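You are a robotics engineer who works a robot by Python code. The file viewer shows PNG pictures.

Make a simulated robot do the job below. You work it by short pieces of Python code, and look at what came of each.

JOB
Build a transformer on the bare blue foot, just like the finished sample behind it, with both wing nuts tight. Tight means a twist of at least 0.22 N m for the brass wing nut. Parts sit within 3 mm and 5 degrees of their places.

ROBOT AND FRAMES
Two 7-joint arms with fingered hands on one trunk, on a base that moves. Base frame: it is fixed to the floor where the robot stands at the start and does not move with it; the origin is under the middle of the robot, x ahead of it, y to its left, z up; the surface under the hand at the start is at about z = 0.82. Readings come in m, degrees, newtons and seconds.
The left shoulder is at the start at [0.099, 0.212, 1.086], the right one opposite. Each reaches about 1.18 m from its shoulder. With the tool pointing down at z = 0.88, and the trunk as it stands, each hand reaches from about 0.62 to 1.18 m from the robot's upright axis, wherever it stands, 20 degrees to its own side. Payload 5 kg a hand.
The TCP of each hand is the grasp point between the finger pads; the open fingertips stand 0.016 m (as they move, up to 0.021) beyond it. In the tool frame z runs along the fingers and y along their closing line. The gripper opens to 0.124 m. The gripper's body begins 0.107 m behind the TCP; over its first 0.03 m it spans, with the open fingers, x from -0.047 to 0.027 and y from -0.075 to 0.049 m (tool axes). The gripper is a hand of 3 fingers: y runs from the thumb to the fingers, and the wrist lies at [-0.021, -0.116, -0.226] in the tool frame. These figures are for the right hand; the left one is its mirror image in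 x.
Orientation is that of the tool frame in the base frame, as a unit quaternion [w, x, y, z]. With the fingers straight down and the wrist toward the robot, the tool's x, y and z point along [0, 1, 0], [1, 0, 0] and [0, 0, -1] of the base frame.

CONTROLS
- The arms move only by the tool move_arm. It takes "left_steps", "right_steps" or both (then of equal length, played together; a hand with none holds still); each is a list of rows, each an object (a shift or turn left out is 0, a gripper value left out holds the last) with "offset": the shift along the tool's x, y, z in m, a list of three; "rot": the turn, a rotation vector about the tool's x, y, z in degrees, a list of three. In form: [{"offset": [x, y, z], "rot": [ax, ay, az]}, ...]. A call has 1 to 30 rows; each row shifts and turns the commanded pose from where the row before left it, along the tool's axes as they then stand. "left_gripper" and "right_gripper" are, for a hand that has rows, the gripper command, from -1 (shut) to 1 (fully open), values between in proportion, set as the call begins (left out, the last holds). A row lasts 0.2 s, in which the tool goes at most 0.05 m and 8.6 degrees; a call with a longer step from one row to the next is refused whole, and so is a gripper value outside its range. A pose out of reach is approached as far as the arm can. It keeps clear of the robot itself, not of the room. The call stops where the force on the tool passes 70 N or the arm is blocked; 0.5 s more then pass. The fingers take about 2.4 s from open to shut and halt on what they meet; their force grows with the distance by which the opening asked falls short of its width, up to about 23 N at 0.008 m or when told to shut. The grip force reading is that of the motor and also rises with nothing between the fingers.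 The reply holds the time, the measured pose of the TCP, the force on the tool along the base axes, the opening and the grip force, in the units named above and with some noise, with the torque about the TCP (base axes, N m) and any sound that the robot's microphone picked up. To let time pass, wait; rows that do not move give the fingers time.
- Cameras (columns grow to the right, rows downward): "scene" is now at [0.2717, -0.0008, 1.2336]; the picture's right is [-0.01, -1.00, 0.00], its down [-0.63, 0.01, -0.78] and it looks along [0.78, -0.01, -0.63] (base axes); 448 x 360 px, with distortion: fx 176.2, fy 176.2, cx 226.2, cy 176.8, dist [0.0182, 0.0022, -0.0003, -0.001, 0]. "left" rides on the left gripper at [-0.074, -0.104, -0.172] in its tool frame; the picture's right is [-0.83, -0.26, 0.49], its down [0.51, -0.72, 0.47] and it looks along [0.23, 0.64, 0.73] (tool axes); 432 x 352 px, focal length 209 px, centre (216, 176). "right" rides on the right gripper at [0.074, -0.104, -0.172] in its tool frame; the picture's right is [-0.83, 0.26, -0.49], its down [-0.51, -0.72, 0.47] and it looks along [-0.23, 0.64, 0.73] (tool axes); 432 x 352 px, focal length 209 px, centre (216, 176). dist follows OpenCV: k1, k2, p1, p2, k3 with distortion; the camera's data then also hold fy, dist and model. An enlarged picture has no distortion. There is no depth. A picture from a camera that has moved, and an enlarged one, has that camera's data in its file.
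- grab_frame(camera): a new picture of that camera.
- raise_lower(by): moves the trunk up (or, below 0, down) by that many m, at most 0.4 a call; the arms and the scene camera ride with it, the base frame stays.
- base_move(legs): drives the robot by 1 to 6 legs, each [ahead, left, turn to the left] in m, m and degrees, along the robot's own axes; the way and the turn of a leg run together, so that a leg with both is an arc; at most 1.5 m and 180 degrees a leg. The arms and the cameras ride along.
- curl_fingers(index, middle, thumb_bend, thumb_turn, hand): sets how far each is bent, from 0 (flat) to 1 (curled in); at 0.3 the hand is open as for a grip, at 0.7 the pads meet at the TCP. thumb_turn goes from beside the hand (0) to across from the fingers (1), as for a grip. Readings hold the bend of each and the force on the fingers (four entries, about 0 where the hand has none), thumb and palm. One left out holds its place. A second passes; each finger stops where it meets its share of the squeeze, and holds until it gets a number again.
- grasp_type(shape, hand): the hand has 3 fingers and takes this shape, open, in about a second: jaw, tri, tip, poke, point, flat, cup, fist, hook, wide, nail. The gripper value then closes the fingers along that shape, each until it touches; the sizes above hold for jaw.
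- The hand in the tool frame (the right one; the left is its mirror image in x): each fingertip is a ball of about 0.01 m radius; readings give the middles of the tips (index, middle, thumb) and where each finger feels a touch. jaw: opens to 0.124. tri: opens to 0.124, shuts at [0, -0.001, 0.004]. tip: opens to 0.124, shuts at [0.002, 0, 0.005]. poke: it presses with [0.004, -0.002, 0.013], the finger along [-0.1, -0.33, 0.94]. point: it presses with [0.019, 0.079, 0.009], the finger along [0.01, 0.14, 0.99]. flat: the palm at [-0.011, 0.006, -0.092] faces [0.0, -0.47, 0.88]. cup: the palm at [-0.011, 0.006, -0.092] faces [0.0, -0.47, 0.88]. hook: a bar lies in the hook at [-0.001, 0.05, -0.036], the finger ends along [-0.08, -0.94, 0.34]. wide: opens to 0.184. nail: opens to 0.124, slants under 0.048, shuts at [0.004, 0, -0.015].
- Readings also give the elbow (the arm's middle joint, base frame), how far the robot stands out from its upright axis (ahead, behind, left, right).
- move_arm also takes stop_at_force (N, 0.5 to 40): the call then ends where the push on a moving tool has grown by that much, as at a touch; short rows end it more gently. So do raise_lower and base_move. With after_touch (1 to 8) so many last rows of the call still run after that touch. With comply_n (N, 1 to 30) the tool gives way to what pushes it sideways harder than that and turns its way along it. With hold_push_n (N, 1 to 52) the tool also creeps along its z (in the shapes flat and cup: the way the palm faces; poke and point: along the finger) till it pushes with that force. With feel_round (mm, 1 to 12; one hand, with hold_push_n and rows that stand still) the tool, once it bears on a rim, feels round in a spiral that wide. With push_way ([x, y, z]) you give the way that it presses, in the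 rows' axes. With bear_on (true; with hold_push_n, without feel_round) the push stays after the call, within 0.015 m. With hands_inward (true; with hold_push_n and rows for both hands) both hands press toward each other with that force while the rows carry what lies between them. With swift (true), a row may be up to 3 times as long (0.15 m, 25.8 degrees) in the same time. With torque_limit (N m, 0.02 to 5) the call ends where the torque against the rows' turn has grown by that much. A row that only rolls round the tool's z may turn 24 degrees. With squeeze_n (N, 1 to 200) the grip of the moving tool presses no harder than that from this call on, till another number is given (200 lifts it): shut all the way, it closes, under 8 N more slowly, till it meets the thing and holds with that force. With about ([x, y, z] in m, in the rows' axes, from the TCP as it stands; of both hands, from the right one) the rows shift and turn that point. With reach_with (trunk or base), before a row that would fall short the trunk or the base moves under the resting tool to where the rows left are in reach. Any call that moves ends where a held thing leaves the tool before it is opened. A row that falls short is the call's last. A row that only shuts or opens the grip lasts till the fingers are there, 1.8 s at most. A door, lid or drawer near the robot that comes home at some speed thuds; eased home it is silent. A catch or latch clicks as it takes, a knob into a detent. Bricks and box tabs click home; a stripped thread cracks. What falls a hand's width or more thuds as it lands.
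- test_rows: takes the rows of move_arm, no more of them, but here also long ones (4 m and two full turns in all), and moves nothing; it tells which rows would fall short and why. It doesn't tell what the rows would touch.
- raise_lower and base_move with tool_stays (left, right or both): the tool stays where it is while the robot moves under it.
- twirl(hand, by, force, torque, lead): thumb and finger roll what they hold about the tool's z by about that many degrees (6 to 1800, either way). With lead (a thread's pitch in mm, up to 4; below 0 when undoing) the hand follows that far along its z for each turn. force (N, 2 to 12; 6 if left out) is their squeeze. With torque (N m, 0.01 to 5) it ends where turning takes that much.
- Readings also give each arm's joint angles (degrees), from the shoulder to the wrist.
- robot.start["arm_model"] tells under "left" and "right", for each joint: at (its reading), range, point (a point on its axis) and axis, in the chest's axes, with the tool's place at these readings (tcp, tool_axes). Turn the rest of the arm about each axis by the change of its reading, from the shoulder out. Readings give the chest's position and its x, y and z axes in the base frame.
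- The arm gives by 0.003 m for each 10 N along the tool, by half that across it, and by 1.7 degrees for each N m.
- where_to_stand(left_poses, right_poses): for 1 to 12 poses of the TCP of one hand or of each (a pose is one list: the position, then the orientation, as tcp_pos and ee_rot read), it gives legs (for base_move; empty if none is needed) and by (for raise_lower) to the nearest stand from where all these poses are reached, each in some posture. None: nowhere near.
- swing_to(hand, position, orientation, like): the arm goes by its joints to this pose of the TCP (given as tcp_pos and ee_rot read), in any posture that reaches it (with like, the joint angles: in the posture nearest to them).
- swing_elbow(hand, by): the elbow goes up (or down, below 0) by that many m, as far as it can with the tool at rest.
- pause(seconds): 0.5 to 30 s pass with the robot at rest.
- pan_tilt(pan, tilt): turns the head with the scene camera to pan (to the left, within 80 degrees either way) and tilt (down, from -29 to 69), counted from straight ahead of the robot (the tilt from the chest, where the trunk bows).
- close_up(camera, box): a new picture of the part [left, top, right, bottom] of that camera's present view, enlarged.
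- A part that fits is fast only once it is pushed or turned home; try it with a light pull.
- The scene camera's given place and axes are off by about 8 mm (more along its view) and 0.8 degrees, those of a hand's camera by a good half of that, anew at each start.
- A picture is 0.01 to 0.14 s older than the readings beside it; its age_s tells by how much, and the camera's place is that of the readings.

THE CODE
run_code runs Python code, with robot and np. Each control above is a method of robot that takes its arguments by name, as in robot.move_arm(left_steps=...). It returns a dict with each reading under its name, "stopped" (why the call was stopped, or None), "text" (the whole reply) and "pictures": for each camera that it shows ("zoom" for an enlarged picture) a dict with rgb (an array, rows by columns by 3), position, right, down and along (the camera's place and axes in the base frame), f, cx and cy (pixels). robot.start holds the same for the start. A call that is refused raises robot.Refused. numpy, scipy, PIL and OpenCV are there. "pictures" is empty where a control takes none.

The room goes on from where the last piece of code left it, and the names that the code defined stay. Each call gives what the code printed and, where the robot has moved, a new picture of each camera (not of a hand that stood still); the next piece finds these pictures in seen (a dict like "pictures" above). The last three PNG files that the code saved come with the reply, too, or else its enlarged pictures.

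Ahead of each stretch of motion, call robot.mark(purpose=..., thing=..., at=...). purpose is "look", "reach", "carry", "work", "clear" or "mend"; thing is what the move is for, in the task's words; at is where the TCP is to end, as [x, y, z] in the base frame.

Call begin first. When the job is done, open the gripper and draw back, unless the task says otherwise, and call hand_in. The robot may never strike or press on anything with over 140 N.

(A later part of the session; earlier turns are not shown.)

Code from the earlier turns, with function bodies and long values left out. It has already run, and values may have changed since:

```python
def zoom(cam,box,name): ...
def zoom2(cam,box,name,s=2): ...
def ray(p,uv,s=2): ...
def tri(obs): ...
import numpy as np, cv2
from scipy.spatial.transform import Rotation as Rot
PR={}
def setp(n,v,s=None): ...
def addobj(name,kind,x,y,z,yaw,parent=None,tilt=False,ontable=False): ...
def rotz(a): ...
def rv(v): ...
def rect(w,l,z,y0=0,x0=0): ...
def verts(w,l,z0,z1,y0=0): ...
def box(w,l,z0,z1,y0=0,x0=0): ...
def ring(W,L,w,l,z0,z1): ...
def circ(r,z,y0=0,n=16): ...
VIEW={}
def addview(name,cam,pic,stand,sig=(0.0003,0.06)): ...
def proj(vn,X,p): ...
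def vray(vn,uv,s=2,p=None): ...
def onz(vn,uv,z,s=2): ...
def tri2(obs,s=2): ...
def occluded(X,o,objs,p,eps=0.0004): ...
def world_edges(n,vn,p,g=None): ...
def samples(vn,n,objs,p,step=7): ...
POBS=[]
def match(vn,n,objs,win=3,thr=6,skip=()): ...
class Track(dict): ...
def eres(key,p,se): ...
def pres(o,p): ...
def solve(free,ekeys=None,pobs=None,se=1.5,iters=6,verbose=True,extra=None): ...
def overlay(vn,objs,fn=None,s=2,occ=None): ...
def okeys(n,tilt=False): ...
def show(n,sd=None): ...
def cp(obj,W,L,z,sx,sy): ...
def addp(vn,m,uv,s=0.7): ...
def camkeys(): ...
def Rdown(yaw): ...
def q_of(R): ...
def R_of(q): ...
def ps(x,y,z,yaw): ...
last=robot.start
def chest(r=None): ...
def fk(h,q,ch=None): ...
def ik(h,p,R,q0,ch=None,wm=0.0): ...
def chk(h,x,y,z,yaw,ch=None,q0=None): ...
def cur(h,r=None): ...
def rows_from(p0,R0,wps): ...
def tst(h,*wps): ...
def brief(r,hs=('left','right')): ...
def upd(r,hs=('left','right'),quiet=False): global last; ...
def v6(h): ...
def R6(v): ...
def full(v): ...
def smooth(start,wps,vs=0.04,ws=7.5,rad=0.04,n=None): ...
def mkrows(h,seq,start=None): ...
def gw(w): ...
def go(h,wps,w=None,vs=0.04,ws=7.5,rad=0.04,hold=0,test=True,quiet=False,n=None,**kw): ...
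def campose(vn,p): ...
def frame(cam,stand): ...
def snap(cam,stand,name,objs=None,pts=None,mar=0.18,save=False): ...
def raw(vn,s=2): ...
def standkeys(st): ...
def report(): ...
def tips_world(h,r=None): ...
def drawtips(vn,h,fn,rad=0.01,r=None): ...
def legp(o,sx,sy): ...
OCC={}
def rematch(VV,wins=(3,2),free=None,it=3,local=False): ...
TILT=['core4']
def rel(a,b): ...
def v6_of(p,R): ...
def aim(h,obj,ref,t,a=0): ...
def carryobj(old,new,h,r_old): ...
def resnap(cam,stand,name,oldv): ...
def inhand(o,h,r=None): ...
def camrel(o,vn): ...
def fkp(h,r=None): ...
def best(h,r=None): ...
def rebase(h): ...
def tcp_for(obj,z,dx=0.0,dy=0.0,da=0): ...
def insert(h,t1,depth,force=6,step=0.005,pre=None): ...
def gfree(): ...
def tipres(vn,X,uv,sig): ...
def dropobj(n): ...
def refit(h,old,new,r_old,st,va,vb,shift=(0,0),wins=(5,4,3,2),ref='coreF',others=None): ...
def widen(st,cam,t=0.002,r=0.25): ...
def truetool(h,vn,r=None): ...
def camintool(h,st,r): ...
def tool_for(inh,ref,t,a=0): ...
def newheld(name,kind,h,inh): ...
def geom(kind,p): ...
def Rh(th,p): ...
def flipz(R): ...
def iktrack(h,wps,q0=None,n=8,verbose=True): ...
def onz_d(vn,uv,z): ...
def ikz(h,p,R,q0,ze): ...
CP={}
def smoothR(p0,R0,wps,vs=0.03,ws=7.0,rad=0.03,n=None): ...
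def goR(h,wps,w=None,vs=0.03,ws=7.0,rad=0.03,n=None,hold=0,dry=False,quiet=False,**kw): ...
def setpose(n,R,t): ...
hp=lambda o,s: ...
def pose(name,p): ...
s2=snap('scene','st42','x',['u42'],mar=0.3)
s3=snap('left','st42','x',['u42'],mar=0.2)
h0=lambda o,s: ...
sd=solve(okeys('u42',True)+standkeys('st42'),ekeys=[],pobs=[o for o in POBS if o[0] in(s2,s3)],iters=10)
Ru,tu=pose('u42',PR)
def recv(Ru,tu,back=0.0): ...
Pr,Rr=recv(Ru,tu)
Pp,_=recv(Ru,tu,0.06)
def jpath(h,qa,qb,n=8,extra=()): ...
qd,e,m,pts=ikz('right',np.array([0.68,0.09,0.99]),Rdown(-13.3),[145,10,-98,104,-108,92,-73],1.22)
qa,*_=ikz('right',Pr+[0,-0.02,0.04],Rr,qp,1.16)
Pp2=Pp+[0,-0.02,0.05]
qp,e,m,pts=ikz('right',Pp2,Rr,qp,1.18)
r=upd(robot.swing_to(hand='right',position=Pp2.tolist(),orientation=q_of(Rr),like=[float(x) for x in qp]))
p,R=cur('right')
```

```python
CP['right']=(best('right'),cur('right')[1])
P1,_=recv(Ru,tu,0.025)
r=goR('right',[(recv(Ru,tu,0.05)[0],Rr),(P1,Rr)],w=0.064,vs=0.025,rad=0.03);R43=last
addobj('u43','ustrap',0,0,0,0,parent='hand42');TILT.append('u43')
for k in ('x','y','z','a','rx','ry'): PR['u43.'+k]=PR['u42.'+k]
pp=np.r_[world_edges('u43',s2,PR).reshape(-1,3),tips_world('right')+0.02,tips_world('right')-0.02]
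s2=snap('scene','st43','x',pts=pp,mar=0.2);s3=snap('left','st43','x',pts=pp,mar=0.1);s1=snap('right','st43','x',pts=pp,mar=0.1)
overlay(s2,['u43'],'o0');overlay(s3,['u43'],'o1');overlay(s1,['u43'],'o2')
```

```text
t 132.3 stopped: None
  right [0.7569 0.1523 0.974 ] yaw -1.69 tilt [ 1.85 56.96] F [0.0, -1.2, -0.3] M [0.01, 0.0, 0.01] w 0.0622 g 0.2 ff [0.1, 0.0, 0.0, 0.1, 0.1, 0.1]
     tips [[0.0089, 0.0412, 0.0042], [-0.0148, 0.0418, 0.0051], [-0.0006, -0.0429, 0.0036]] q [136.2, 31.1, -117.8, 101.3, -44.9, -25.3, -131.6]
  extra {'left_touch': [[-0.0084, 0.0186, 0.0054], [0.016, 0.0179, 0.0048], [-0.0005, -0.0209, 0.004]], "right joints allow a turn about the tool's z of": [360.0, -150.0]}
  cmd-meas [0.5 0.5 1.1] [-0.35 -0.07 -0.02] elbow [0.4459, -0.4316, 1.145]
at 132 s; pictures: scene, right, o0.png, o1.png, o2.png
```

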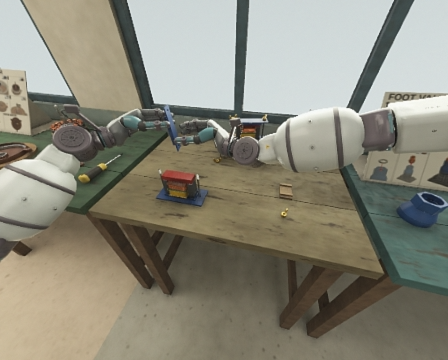

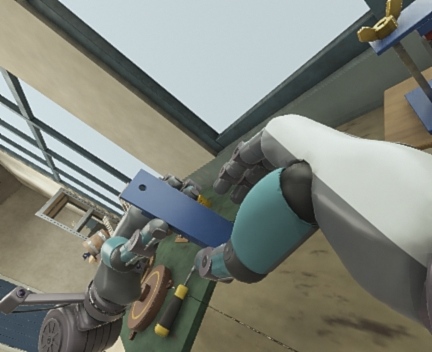

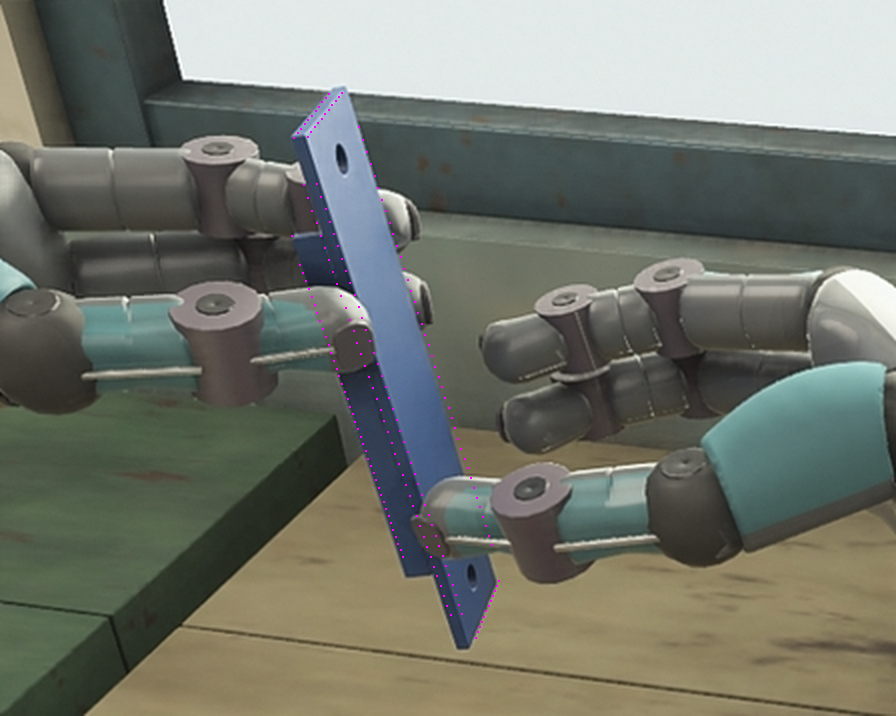

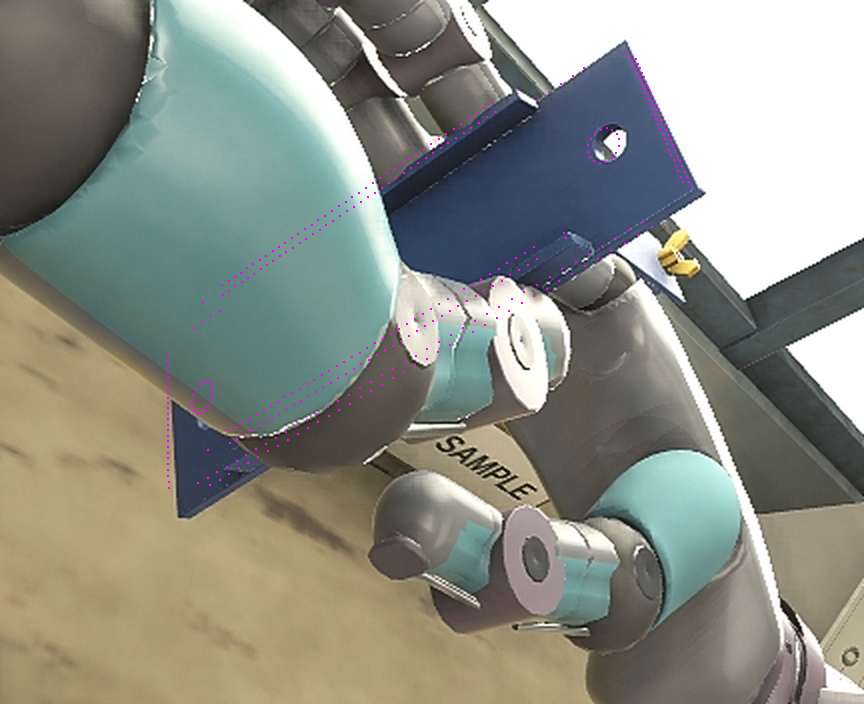

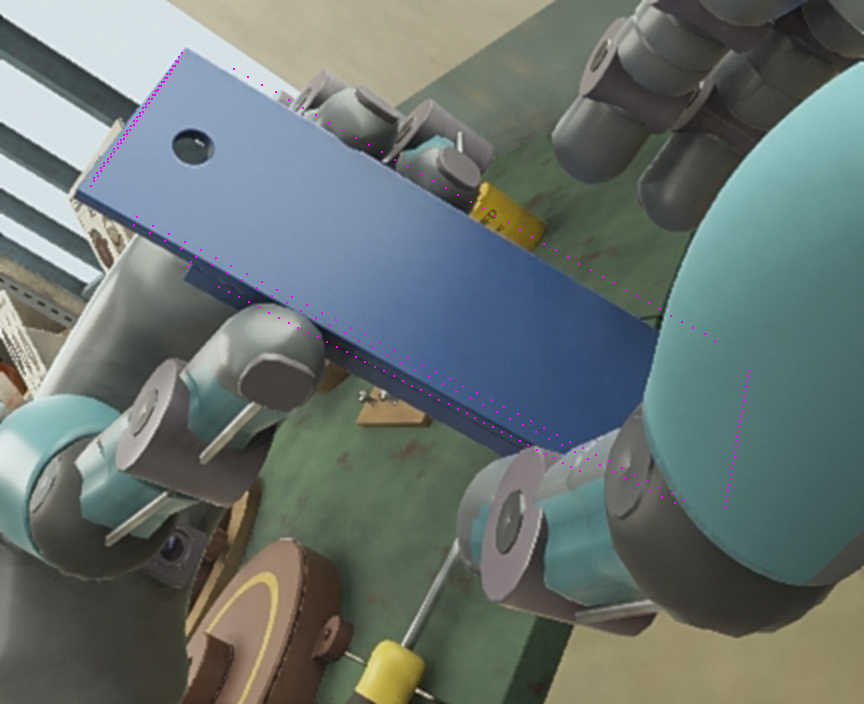

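```python
o='u43'
for m,uv in ((cp(o,'pw','pl',[],-1,-1),(305,136)),(cp(o,'pw','pl',[],1,-1),(345,88)),(cp(o,'pw','pl',[],-1,1),(468,648)),(cp(o,'pw','pl',[],1,1),(497,583)),(h0(o,-1),(342,158)),(h0(o,1),(472,576))): addp(s2,m,uv,1)
for m,uv in ((cp(o,'pw','pl',['pt'],1,-1),(627,40)),(cp(o,'pw','pl',['pt'],-1,-1),(700,190)),(hp(o,-1),(610,143)),(cp(o,'pw','pl',['pt'],-1,1),(180,516))): addp(s3,m,uv,1.5)
for m,uv in ((cp(o,'pw','pl',[],1,-1),(185,48)),(cp(o,'pw','pl',[],-1,-1),(77,192)),(h0(o,-1),(193,147)),((o,lambda p:(-p['pw']/2,-p['ll']/2,p['pt']+p['lh'])),(183,281))): addp(s1,m,uv,1)
widen('st43','left',0.0015,0.2);widen('st43','right',0.0015,0.2)
sd=solve(okeys(o,True)+standkeys('st43'),ekeys=[],pobs=[x for x in POBS if x[0] in(s1,s2,s3)],iters=10)
VIEW[s1]['masks']=[[(864,0),(660,300),(630,410),(520,445),(450,520),(500,704),(864,704)],[(200,300),(325,305),(330,400),(200,420)]]
VIEW[s2]['masks']=[[(280,280),(380,290),(380,380),(280,380)],[(405,470),(520,470),(520,565),(405,565)]]
OCC[s1]=OCC[s2]=[o]
for w in (4,3,2):
    match(s1,o,[o],win=w);match(s2,o,[o],win=w)
    sd=solve(okeys(o,True)+standkeys('st43'),ekeys=[(s1,o),(s2,o)],pobs=[x for x in POBS if x[0] in(s1,s2,s3)],iters=3)
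Ru,tu=pose(o,PR);print(tu,Ru)
pt_,Rt_=truetool('right',s1);print('true-read',pt_-best('right'))
print('right tips in strap (cam)',((np.array(last['right_fingertips'])@Rt_.T+pt_)-tu)@Ru*1000)
print('right tips in strap (read)',(tips_world('right')-tu)@Ru*1000)
print('left tips in strap',(tips_world('left')-tu)@Ru*1000)
overlay(s1,[o],'o0');drawtips(s2,'right','o1',0.009);drawtips(s3,'right','o2',0.009)
```

```text
pt rms 0.8311953858010777
edge med px 0.2508984023043045 n 220
pt rms 0.8881391407094743
edge med px 0.24229695124277656 n 213
pt rms 0.9189597954139
edge med px 0.24295038181812256 n 213
pt rms 0.9232859468763228
[0.7555 0.1776 0.9923] [[ 1.     -0.0048  0.0053]
 [-0.0057 -0.1056  0.9944]
 [-0.0043 -0.9944 -0.1056]]
true-read [0.0005 0.001  0.0011]
right tips in strap (cam) [[ 43.8924  10.2785 -19.6453]
 [ 45.2299  33.9464 -18.6954]
 [-39.867   22.2964 -17.8123]]
right tips in strap (read) [[ 42.6062  10.7575 -20.1605]
 [ 43.9457  34.4256 -19.2181]
 [-41.154   22.7878 -18.453 ]]
left tips in strap [[ 27.4985 -34.6434   4.6545]
 [ 29.0752 -11.6797   6.9504]
 [-25.9966 -27.4784   6.0178]]
at 132 s; pictures: o0.png, o1.png, o2.png
```

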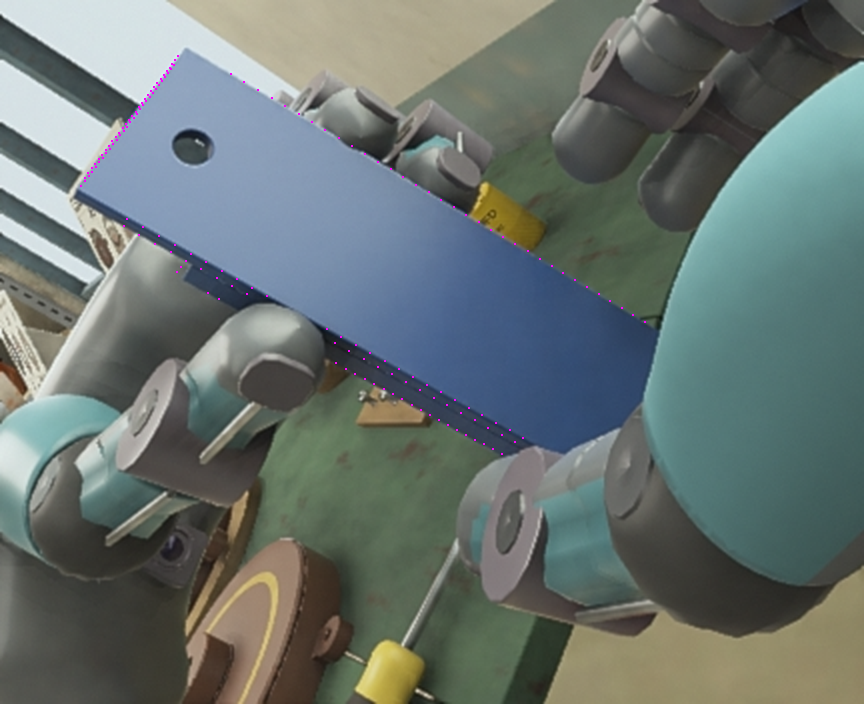

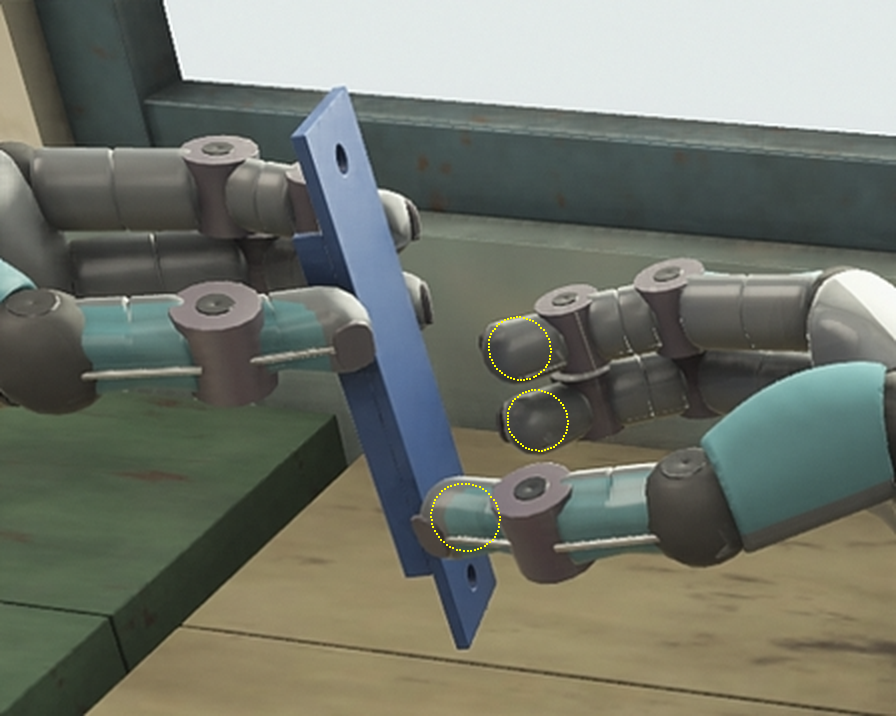

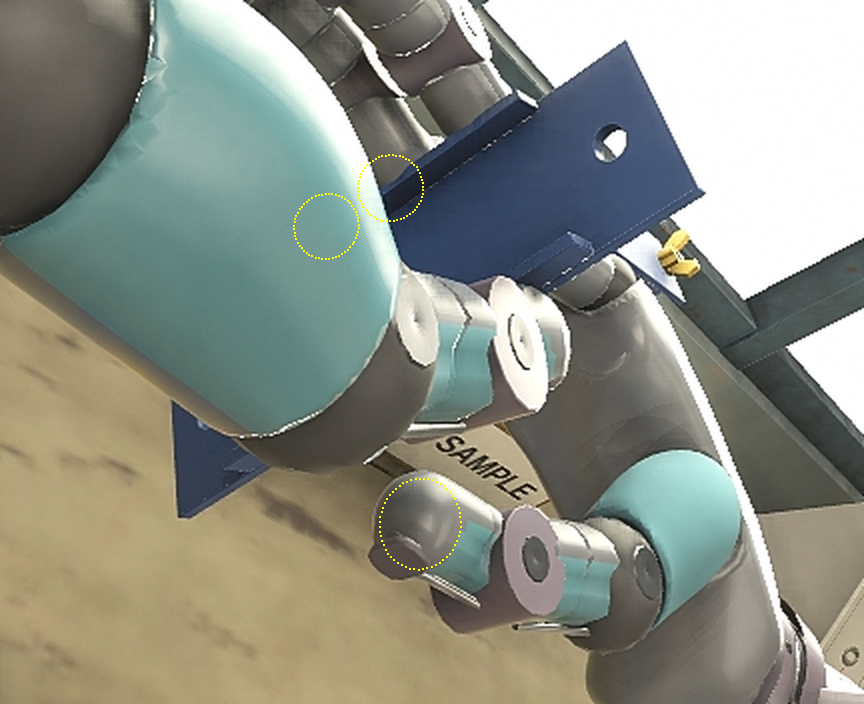

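```python
Pr,Rr=recv(Ru,tu);Pr=Pr+Ru@np.array([0.0005,0,-0.0008])
CP['right']=(0.5*(pt_+best('right')),Rt_)
r=goR('right',[(Pr,Rr)],vs=0.012)
addobj('u44','ustrap',0,0,0,0,parent='hand42')
s2=resnap('scene','st44','x',s2);s1=resnap('right','st44','x',s1);s3=resnap('left','st44','x',s3)
print('right tips in strap (read)',(tips_world('right')-tu)@Ru*1000)
overlay(s1,['u43'],'o0');drawtips(s2,'right','o1',0.009)
```

```text
t 133.5 stopped: None
  right [0.7547 0.1764 0.9726] yaw -0.35 tilt [ 0.34 57.  ] F [1.0, -0.1, 0.5] M [-0.03, 0.01, 0.03] w 0.0622 g 0.1 ff [0.1, 0.0, 0.0, 0.1, 0.0, 0.0]
     tips [[0.0089, 0.0412, 0.0042], [-0.0148, 0.0418, 0.0051], [-0.0006, -0.0429, 0.0036]] q [136.3, 28.8, -117.5, 100.3, -43.1, -24.2, -131.1]
  extra {'left_touch': [[-0.0079, 0.0192, 0.0056], [0.0169, 0.0188, 0.0054], [0.0006, -0.021, 0.004]], "right joints allow a turn about the tool's z of": [360.0, -160.0]}
  cmd-meas [ 1.2 -0.   0.5] [-0.22  0.15  0.02] elbow [0.4567, -0.4124, 1.1469]
right tips in strap (read) [[ 40.4427  10.7459   5.0237]
 [ 41.103   34.4408   6.0136]
 [-43.6334  20.4602   4.5118]]
at 134 s; pictures: scene, right, o0.png, o1.png
```

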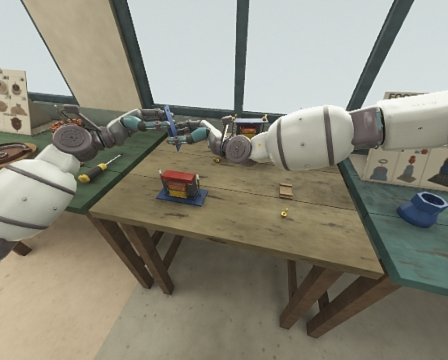

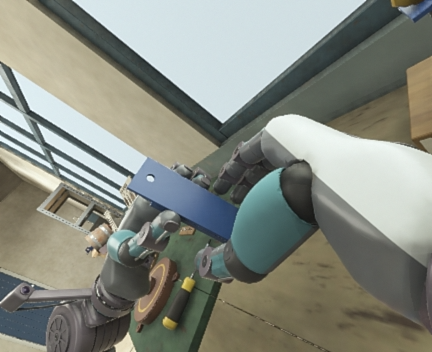

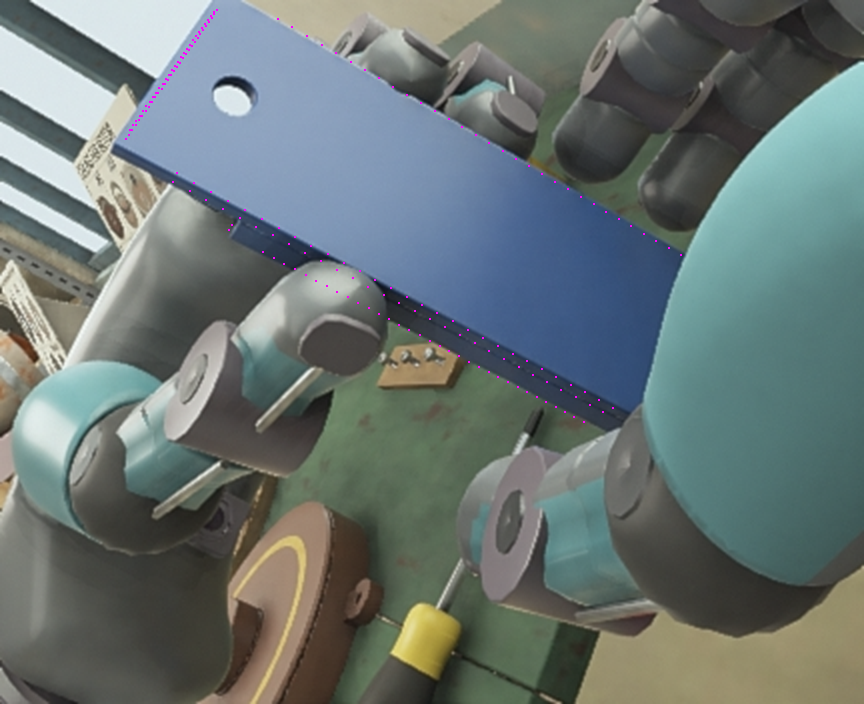

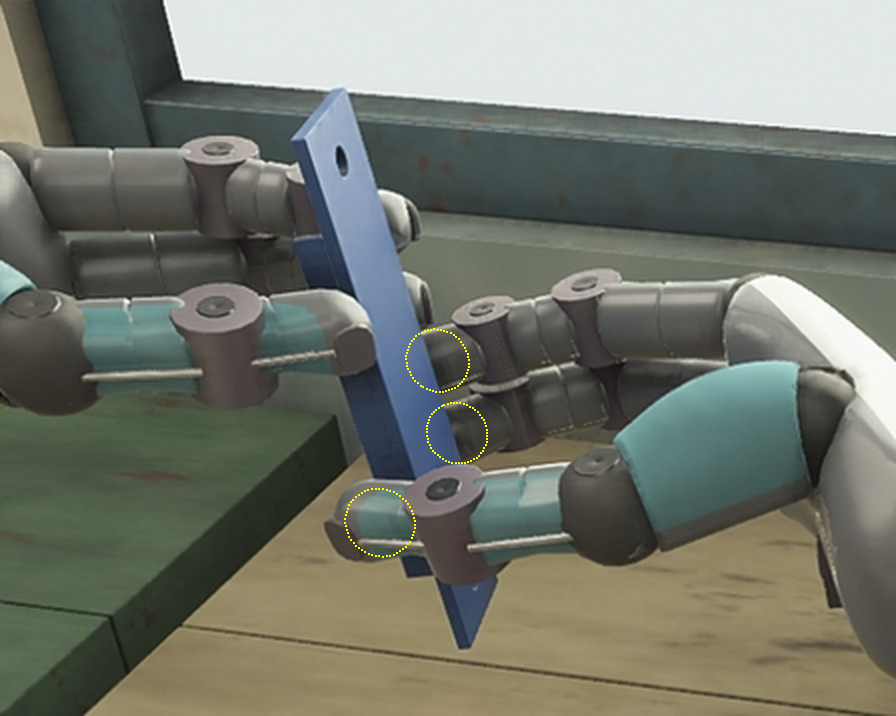

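```python
r=goR('right',[CP['right']],w=0,n=1,hold=7,squeeze_n=20,quiet=True);brief(r)
p,R=cur('right');print('touch in strap',(np.array(r['right_touch'])@R.T+best('right')-tu)@Ru*1000)
s2=resnap('scene','st45','x',s2);s1=resnap('right','st45','x',s1)
overlay(s1,['u43'],'o0');overlay(s2,['u43'],'o1')
```

```text
cmd-meas [1.3 0.2 1.2] [-0.04  0.09  0.08] elbow [0.4524, -0.4129, 1.1484]
t 136.9 stopped: None
  left [0.7585 0.1902 1.0186] yaw -0.00 tilt [  0.  -57.3] F [-1.0, 0.0, -2.0] M [0.01, 0.01, 0.01] w 0.0318 g 23.3 ff [13.8, 7.2, 0.0, 0.0, 21.9, 0.0]
     tips [[-0.0074, 0.0246, 0.0046], [0.0157, 0.0258, 0.0048], [-0.0001, -0.0289, 0.0043]] q [73.1, 46.7, -22.9, 97.8, 112.3, -37.1, 40.7]
  right [0.7547 0.1764 0.9724] yaw -0.41 tilt [ 0.39 56.98] F [0.7, 1.4, 0.3] M [-0.02, 0.02, 0.0] w 0.0377 g 19.8 ff [12.3, 5.5, 0.1, 0.1, 16.8, 0.0]
     tips [[0.0086, 0.0275, 0.0052], [-0.0162, 0.0291, 0.0041], [-0.0013, -0.026, 0.0017]] q [136.3, 28.8, -117.6, 100.3, -43.0, -24.2, -131.1]
  extra {'left_mean force': [-0.63, -0.28, -1.99], 'left_touch': [[-0.0079, 0.0189, 0.0054], [0.0152, 0.0178, 0.005], [0.0004, -0.0208, 0.0036]], 'right_mean force': [0.53, 0.3, -0.17], 'right_touch': [[0.0094, 0.0219, 0.0047], [-0.0158, 0.0219, 0.0043], [-0.0003, -0.0179, 0.0027]], "right joints allow a turn about the tool's z of": [360.0, -160.0]}
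touch in strap [[ 21.1493  11.3111   5.0085]
 [ 21.186   36.5113   4.6277]
 [-18.6394  21.0714   3.0783]]
at 137 s; pictures: scene, right, o0.png, o1.png
```

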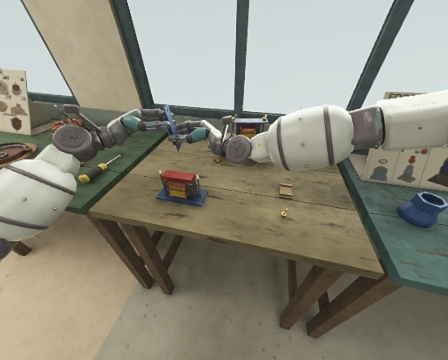

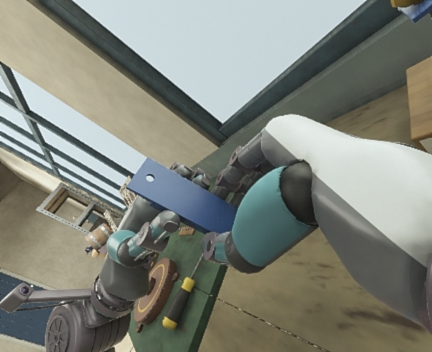

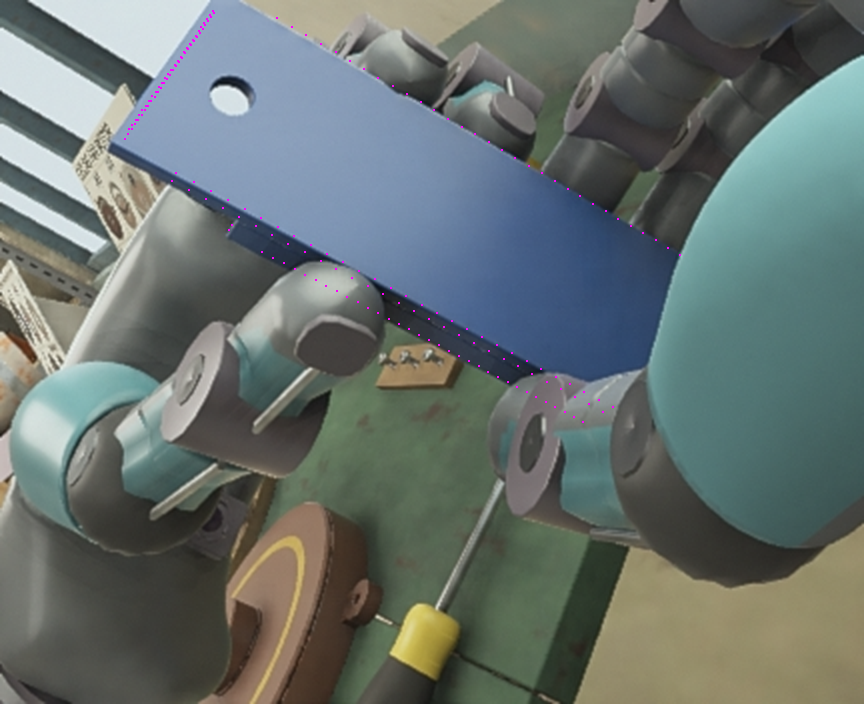

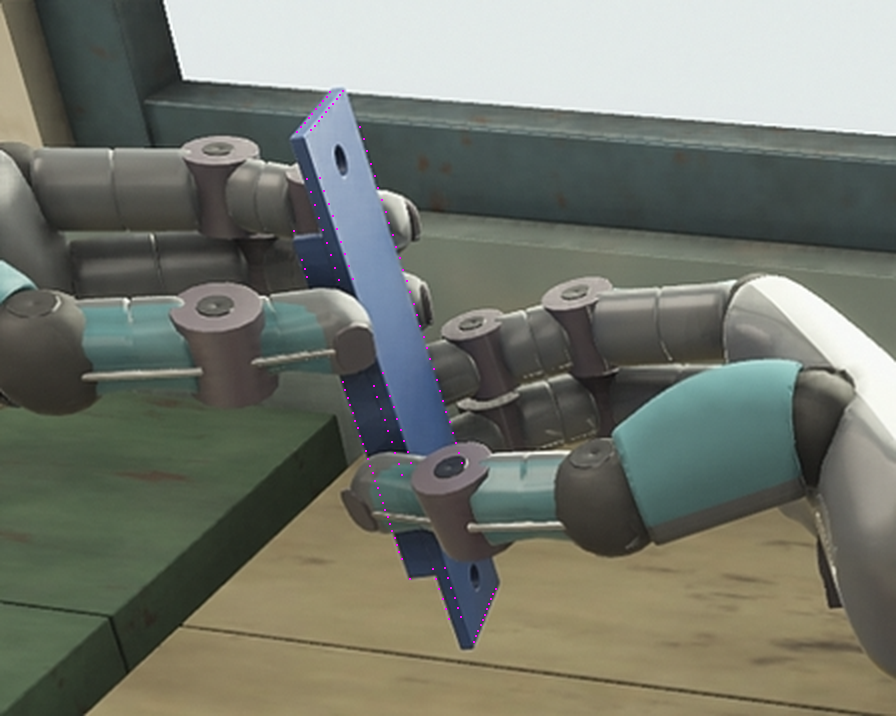

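```python
robot.mark(purpose='clear',thing='blue strap',at=[0.78,0.33,1.0])
r=goR('left',[CP['left']],w=0.066,n=1,quiet=True);print(r['right_touch'],r['right_finger forces'],r['right_contact_force'])
p0,R0=CP['left']
r=goR('left',[(p0+[0,0.07,0.0],R0),(np.array([0.78,0.33,1.0]),Rdown(-65))],vs=0.03,ws=8,rad=0.03);print(r['right_touch'],r['right_finger forces'],r['right_contact_force'])
s2=resnap('scene','st46','x',s2);s1=resnap('right','st46','x',s1)
overlay(s1,['u43'],'o0');overlay(s2,['u43'],'o1')
qa=np.array(last['right_joint angles'])
for Pm,pit,q0 in (((0.74,0.10,1.03),50,[140,22,-108,100,-75,30,-110]),((0.72,0.08,1.02),90,[143,20,-94,102,-111,92,-85])):
    Rm=flipz(Rh(-95,-pit));Rm=rv([-(pit-6),0,0])@rotz(0)@cur('right')[1]
    qm,e,m,pts=ikz('right',np.array(Pm),Rm,q0,1.2);print(np.round(qm),e,m,np.round(Rm[:,2],2))
    jpath('right',qa,qm,6,extra=[(0.095,0,0.005),(-0.056,0,0.005)])
```

```text
cmd-meas [ 1.4 -0.4  0.5] [-0.11  0.69 -0.11] elbow [0.2511, 0.5493, 0.8385]
[[0.0092, 0.021, 0.004], [-0.0164, 0.0221, 0.0045], [0.0002, -0.0173, 0.0029]] [11.7, 5.9, 0.0, 0.0, 17.5, 0.1] [-0.6, 0.1, 0.1]
t 142.5 stopped: None
  left [0.7763 0.3297 1.0013] yaw -64.71 tilt [0.29 0.3 ] F [-0.9, -0.3, -0.9] M [-0.05, -0.01, 0.01] w 0.0632 g 0.1 ff [0.0, 0.0, 0.1, 0.0, 0.0, 0.0]
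     tips [[-0.0086, 0.0423, 0.0043], [0.0167, 0.0425, 0.0054], [-0.0003, -0.0438, 0.0037]] q [108.2, 44.1, -39.0, 75.4, 90.3, -94.1, -38.6]
  extra {'right_touch': [[0.0078, 0.0215, 0.0049], [-0.0162, 0.0211, 0.0038], [0.0, -0.0183, 0.0033]], "left joints allow a turn about the tool's z of": [70.0, -220.0]}
  cmd-meas [ 3.1  0.8 -1. ] [-0.3   0.29 -0.29] elbow [0.3714, 0.5288, 1.0055]
[[0.0078, 0.0215, 0.0049], [-0.0162, 0.0211, 0.0038], [0.0, -0.0183, 0.0033]] [11.2, 5.8, 0.1, 0.0, 17.2, 0.0] [0.5, 0.8, -1.0]
[ 142.   35.  -99.  103. -109.   43.  -83.] 3.141890457301431e-13 27.567107040753257 [ 0.01  0.64 -0.77]
tcp [0.755 0.176 0.973] z [ 0.01  0.99 -0.1 ] knuckle [0.82 0.13 0.98] wrist [ 0.64 -0.05  0.98] elbow [ 0.45 -0.41  1.15] [0.76 0.19 1.07] [0.75 0.18 0.92]
tcp [0.719 0.192 0.989] z [-0.15  0.97 -0.18] knuckle [0.8  0.15 1.  ] wrist [ 0.64 -0.05  1.01] elbow [ 0.45 -0.42  1.16] [0.72 0.21 1.08] [0.72 0.19 0.93]
tcp [0.693 0.195 0.996] z [-0.26  0.92 -0.29] knuckle [0.77 0.17 1.01] wrist [ 0.64 -0.05  1.05] elbow [ 0.44 -0.43  1.17] [0.69 0.23 1.09] [0.69 0.18 0.94]
tcp [0.682 0.186 0.997] z [-0.29  0.86 -0.42] knuckle [0.76 0.16 1.01] wrist [ 0.64 -0.05  1.08] elbow [ 0.44 -0.43  1.18] [0.68 0.23 1.08] [0.68 0.17 0.94]
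tcp [0.687 0.167 0.998] z [-0.26  0.79 -0.56] knuckle [0.77 0.14 1.02] wrist [ 0.63 -0.05  1.12] elbow [ 0.43 -0.44  1.18] [0.68 0.22 1.07] [0.69 0.14 0.95]
tcp [0.708 0.138 1.007] z [-0.15  0.72 -0.68] knuckle [0.78 0.11 1.04] wrist [ 0.63 -0.06  1.15] elbow [ 0.43 -0.45  1.19] [0.7  0.21 1.07] [0.71 0.1  0.96]
tcp [0.74 0.1  1.03] z [ 0.01  0.64 -0.77] knuckle [0.81 0.07 1.07] wrist [ 0.62 -0.06  1.19] elbow [ 0.42 -0.45  1.2 ] [0.74 0.18 1.09] [0.74 0.06 0.99]
[ 140.   22.  -89.   98. -113.   86. -104.] 1.4507928616757058e-13 29.302174586548603 [ 0.01 -0.   -1.  ]
tcp [0.755 0.176 0.973] z [ 0.01  0.99 -0.1 ] knuckle [0.82 0.13 0.98] wrist [ 0.64 -0.05  0.98] elbow [ 0.45 -0.41  1.15] [0.76 0.19 1.07] [0.75 0.18 0.92]
tcp [0.696 0.219 0.974] z [-0.24  0.93 -0.28] knuckle [0.78 0.19 0.99] wrist [ 0.64 -0.02  1.02] elbow [ 0.46 -0.4   1.16] [0.69 0.25 1.06] [0.7  0.21 0.92]
tcp [0.656 0.23  0.962] z [-0.38  0.78 -0.49] knuckle [0.74 0.22 0.98] wrist [ 0.64 -0.    1.06] elbow [ 0.46 -0.39  1.17] [0.64 0.28 1.04] [0.66 0.21 0.91]
tcp [0.643 0.215 0.949] z [-0.4   0.59 -0.7 ] knuckle [0.72 0.22 0.97] wrist [0.63 0.02 1.11] elbow [ 0.46 -0.39  1.17] [0.62 0.28 1.01] [0.65 0.18 0.91]
tcp [0.657 0.182 0.949] z [-0.31  0.39 -0.87] knuckle [0.74 0.19 0.98] wrist [0.63 0.03 1.15] elbow [ 0.46 -0.38  1.18] [0.63 0.26 0.99] [0.67 0.14 0.92]
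tcp [0.688 0.135 0.972] z [-0.16  0.18 -0.97] knuckle [0.76 0.14 1.01] wrist [0.62 0.05 1.2 ] elbow [ 0.46 -0.37  1.19] [0.67 0.23 0.99] [0.7  0.08 0.95]
tcp [0.72 0.08 1.02] z [ 0.01 -0.   -1.  ] knuckle [0.79 0.08 1.07] wrist [0.6  0.06 1.24] elbow [ 0.47 -0.36  1.2 ] [0.72 0.17 1.01] [0.72 0.02 1.02]
at 143 s; pictures: scene, left, o0.png, o1.png
```

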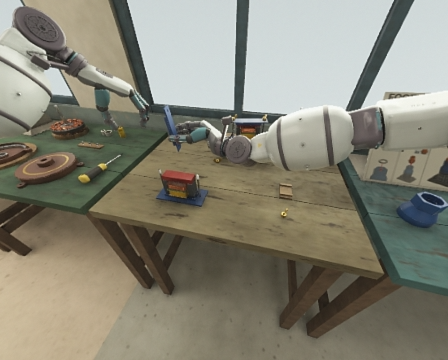

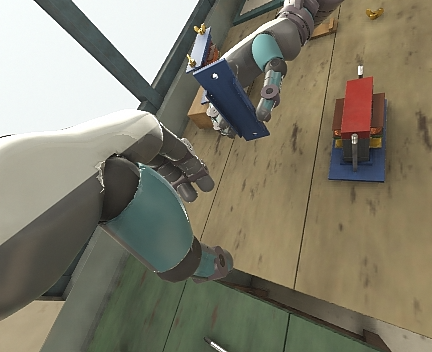

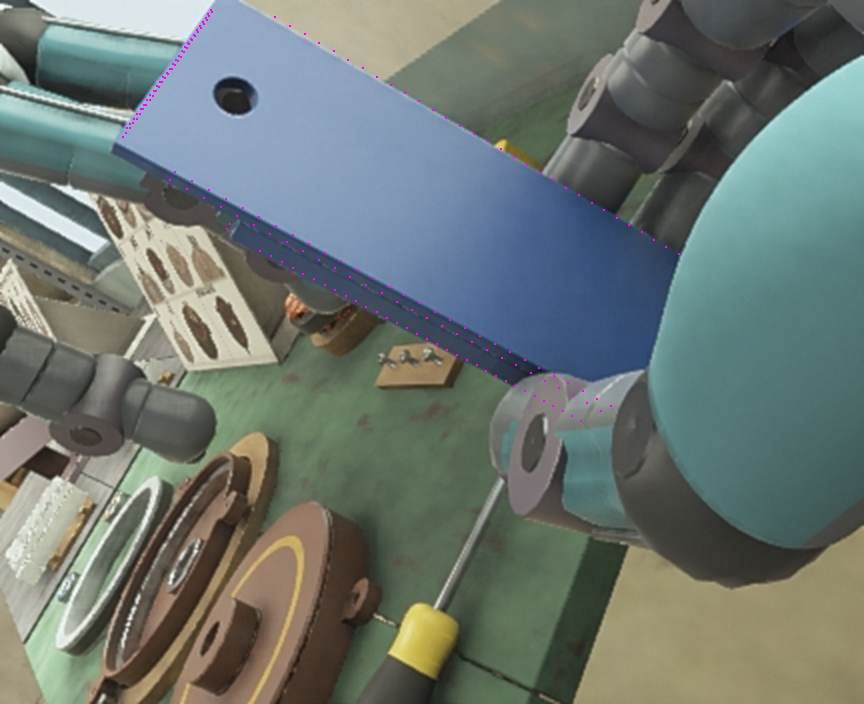

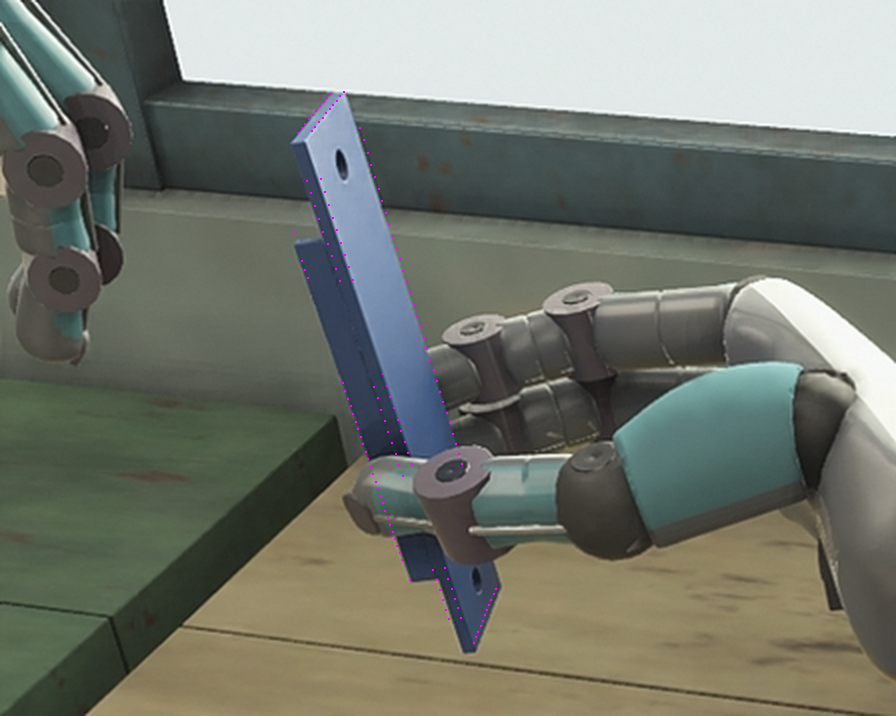

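```python
import inspect
from PIL import Image
for i,c in enumerate(['scene','left','right']):
    p=robot.grab_frame(camera=c)['pictures'][c]
    im=Image.fromarray(p['rgb']);im=im.resize((im.width*2,im.height*2),Image.LANCZOS);im.save(f'f{i}.png')
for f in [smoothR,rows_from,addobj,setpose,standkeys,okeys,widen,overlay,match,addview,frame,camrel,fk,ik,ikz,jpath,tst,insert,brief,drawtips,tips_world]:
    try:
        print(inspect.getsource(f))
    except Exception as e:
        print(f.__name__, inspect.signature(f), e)
```

```text
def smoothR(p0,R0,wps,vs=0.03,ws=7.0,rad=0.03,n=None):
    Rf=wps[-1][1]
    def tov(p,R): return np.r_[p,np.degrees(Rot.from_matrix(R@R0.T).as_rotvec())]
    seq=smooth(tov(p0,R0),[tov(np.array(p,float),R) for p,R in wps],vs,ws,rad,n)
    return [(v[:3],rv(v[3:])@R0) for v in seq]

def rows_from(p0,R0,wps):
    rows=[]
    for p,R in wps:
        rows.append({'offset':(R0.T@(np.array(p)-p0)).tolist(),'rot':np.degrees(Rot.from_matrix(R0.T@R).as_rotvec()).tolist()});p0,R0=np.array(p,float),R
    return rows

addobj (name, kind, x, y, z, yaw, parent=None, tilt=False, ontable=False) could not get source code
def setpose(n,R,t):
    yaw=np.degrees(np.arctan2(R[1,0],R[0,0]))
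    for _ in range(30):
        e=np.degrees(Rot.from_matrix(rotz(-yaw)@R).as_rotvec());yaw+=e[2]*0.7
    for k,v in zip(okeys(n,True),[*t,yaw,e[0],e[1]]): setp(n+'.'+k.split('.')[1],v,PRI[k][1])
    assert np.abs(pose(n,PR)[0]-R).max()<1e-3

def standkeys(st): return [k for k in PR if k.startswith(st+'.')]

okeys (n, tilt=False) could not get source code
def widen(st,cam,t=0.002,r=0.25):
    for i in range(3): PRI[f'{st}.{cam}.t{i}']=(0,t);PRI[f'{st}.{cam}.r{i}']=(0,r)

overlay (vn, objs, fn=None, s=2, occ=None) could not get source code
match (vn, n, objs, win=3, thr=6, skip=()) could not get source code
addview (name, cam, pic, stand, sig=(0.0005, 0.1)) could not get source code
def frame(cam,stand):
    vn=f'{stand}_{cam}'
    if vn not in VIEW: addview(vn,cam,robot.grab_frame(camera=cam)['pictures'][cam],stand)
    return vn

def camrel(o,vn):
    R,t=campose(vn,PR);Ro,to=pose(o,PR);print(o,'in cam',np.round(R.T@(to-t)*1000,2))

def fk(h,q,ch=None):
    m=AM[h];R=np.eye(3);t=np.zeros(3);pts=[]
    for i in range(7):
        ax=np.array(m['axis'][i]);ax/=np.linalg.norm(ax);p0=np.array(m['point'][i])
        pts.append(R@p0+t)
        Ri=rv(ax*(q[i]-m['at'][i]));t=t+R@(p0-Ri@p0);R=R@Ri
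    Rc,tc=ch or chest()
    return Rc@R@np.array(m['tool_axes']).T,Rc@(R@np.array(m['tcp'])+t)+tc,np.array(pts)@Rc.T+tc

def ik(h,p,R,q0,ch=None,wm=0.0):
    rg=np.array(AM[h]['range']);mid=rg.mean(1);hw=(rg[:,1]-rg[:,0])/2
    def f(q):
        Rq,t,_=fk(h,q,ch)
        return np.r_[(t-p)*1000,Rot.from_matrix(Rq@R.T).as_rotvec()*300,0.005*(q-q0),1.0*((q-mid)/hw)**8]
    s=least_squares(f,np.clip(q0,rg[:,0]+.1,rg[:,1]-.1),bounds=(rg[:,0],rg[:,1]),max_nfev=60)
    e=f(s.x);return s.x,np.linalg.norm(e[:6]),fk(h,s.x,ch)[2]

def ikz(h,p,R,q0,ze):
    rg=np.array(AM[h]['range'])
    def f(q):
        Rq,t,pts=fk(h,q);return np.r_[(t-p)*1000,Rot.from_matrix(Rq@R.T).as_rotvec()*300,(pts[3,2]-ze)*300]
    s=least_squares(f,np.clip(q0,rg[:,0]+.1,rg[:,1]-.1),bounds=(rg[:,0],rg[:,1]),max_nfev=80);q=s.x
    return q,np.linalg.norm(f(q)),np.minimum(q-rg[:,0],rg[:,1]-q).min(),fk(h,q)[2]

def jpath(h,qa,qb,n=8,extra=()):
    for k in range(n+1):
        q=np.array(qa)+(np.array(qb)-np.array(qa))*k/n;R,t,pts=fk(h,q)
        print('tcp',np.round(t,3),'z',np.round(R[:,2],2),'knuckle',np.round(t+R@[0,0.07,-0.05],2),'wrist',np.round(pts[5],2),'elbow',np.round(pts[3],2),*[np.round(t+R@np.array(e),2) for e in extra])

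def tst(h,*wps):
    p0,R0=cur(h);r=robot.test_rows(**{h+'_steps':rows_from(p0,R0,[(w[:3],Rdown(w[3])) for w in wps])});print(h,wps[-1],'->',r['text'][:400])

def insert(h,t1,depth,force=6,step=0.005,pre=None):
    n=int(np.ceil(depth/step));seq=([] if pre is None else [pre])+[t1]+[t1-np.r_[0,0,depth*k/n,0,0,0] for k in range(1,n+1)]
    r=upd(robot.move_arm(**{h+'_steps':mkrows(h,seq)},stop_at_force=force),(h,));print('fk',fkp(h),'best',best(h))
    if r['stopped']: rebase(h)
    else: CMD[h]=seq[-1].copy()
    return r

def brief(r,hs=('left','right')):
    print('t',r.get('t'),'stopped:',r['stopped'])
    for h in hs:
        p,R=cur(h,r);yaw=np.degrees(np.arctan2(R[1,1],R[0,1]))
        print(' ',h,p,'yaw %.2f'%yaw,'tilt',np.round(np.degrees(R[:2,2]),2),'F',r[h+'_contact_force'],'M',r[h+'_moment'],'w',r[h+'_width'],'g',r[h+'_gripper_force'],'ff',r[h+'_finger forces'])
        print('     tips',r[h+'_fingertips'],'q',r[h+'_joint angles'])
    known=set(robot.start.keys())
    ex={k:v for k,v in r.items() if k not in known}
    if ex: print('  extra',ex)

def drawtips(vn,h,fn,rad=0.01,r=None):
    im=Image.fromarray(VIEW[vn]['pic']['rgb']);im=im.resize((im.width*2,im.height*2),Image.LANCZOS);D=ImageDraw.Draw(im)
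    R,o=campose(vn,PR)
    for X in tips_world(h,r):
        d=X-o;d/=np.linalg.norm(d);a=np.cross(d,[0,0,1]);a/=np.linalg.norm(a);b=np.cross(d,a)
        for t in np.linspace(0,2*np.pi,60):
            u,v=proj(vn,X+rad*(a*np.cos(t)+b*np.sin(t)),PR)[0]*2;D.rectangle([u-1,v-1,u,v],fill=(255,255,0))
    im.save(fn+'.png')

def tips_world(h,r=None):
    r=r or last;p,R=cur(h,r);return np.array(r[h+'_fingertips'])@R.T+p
at 143 s; pictures: f0.png, f1.png, f2.png
```

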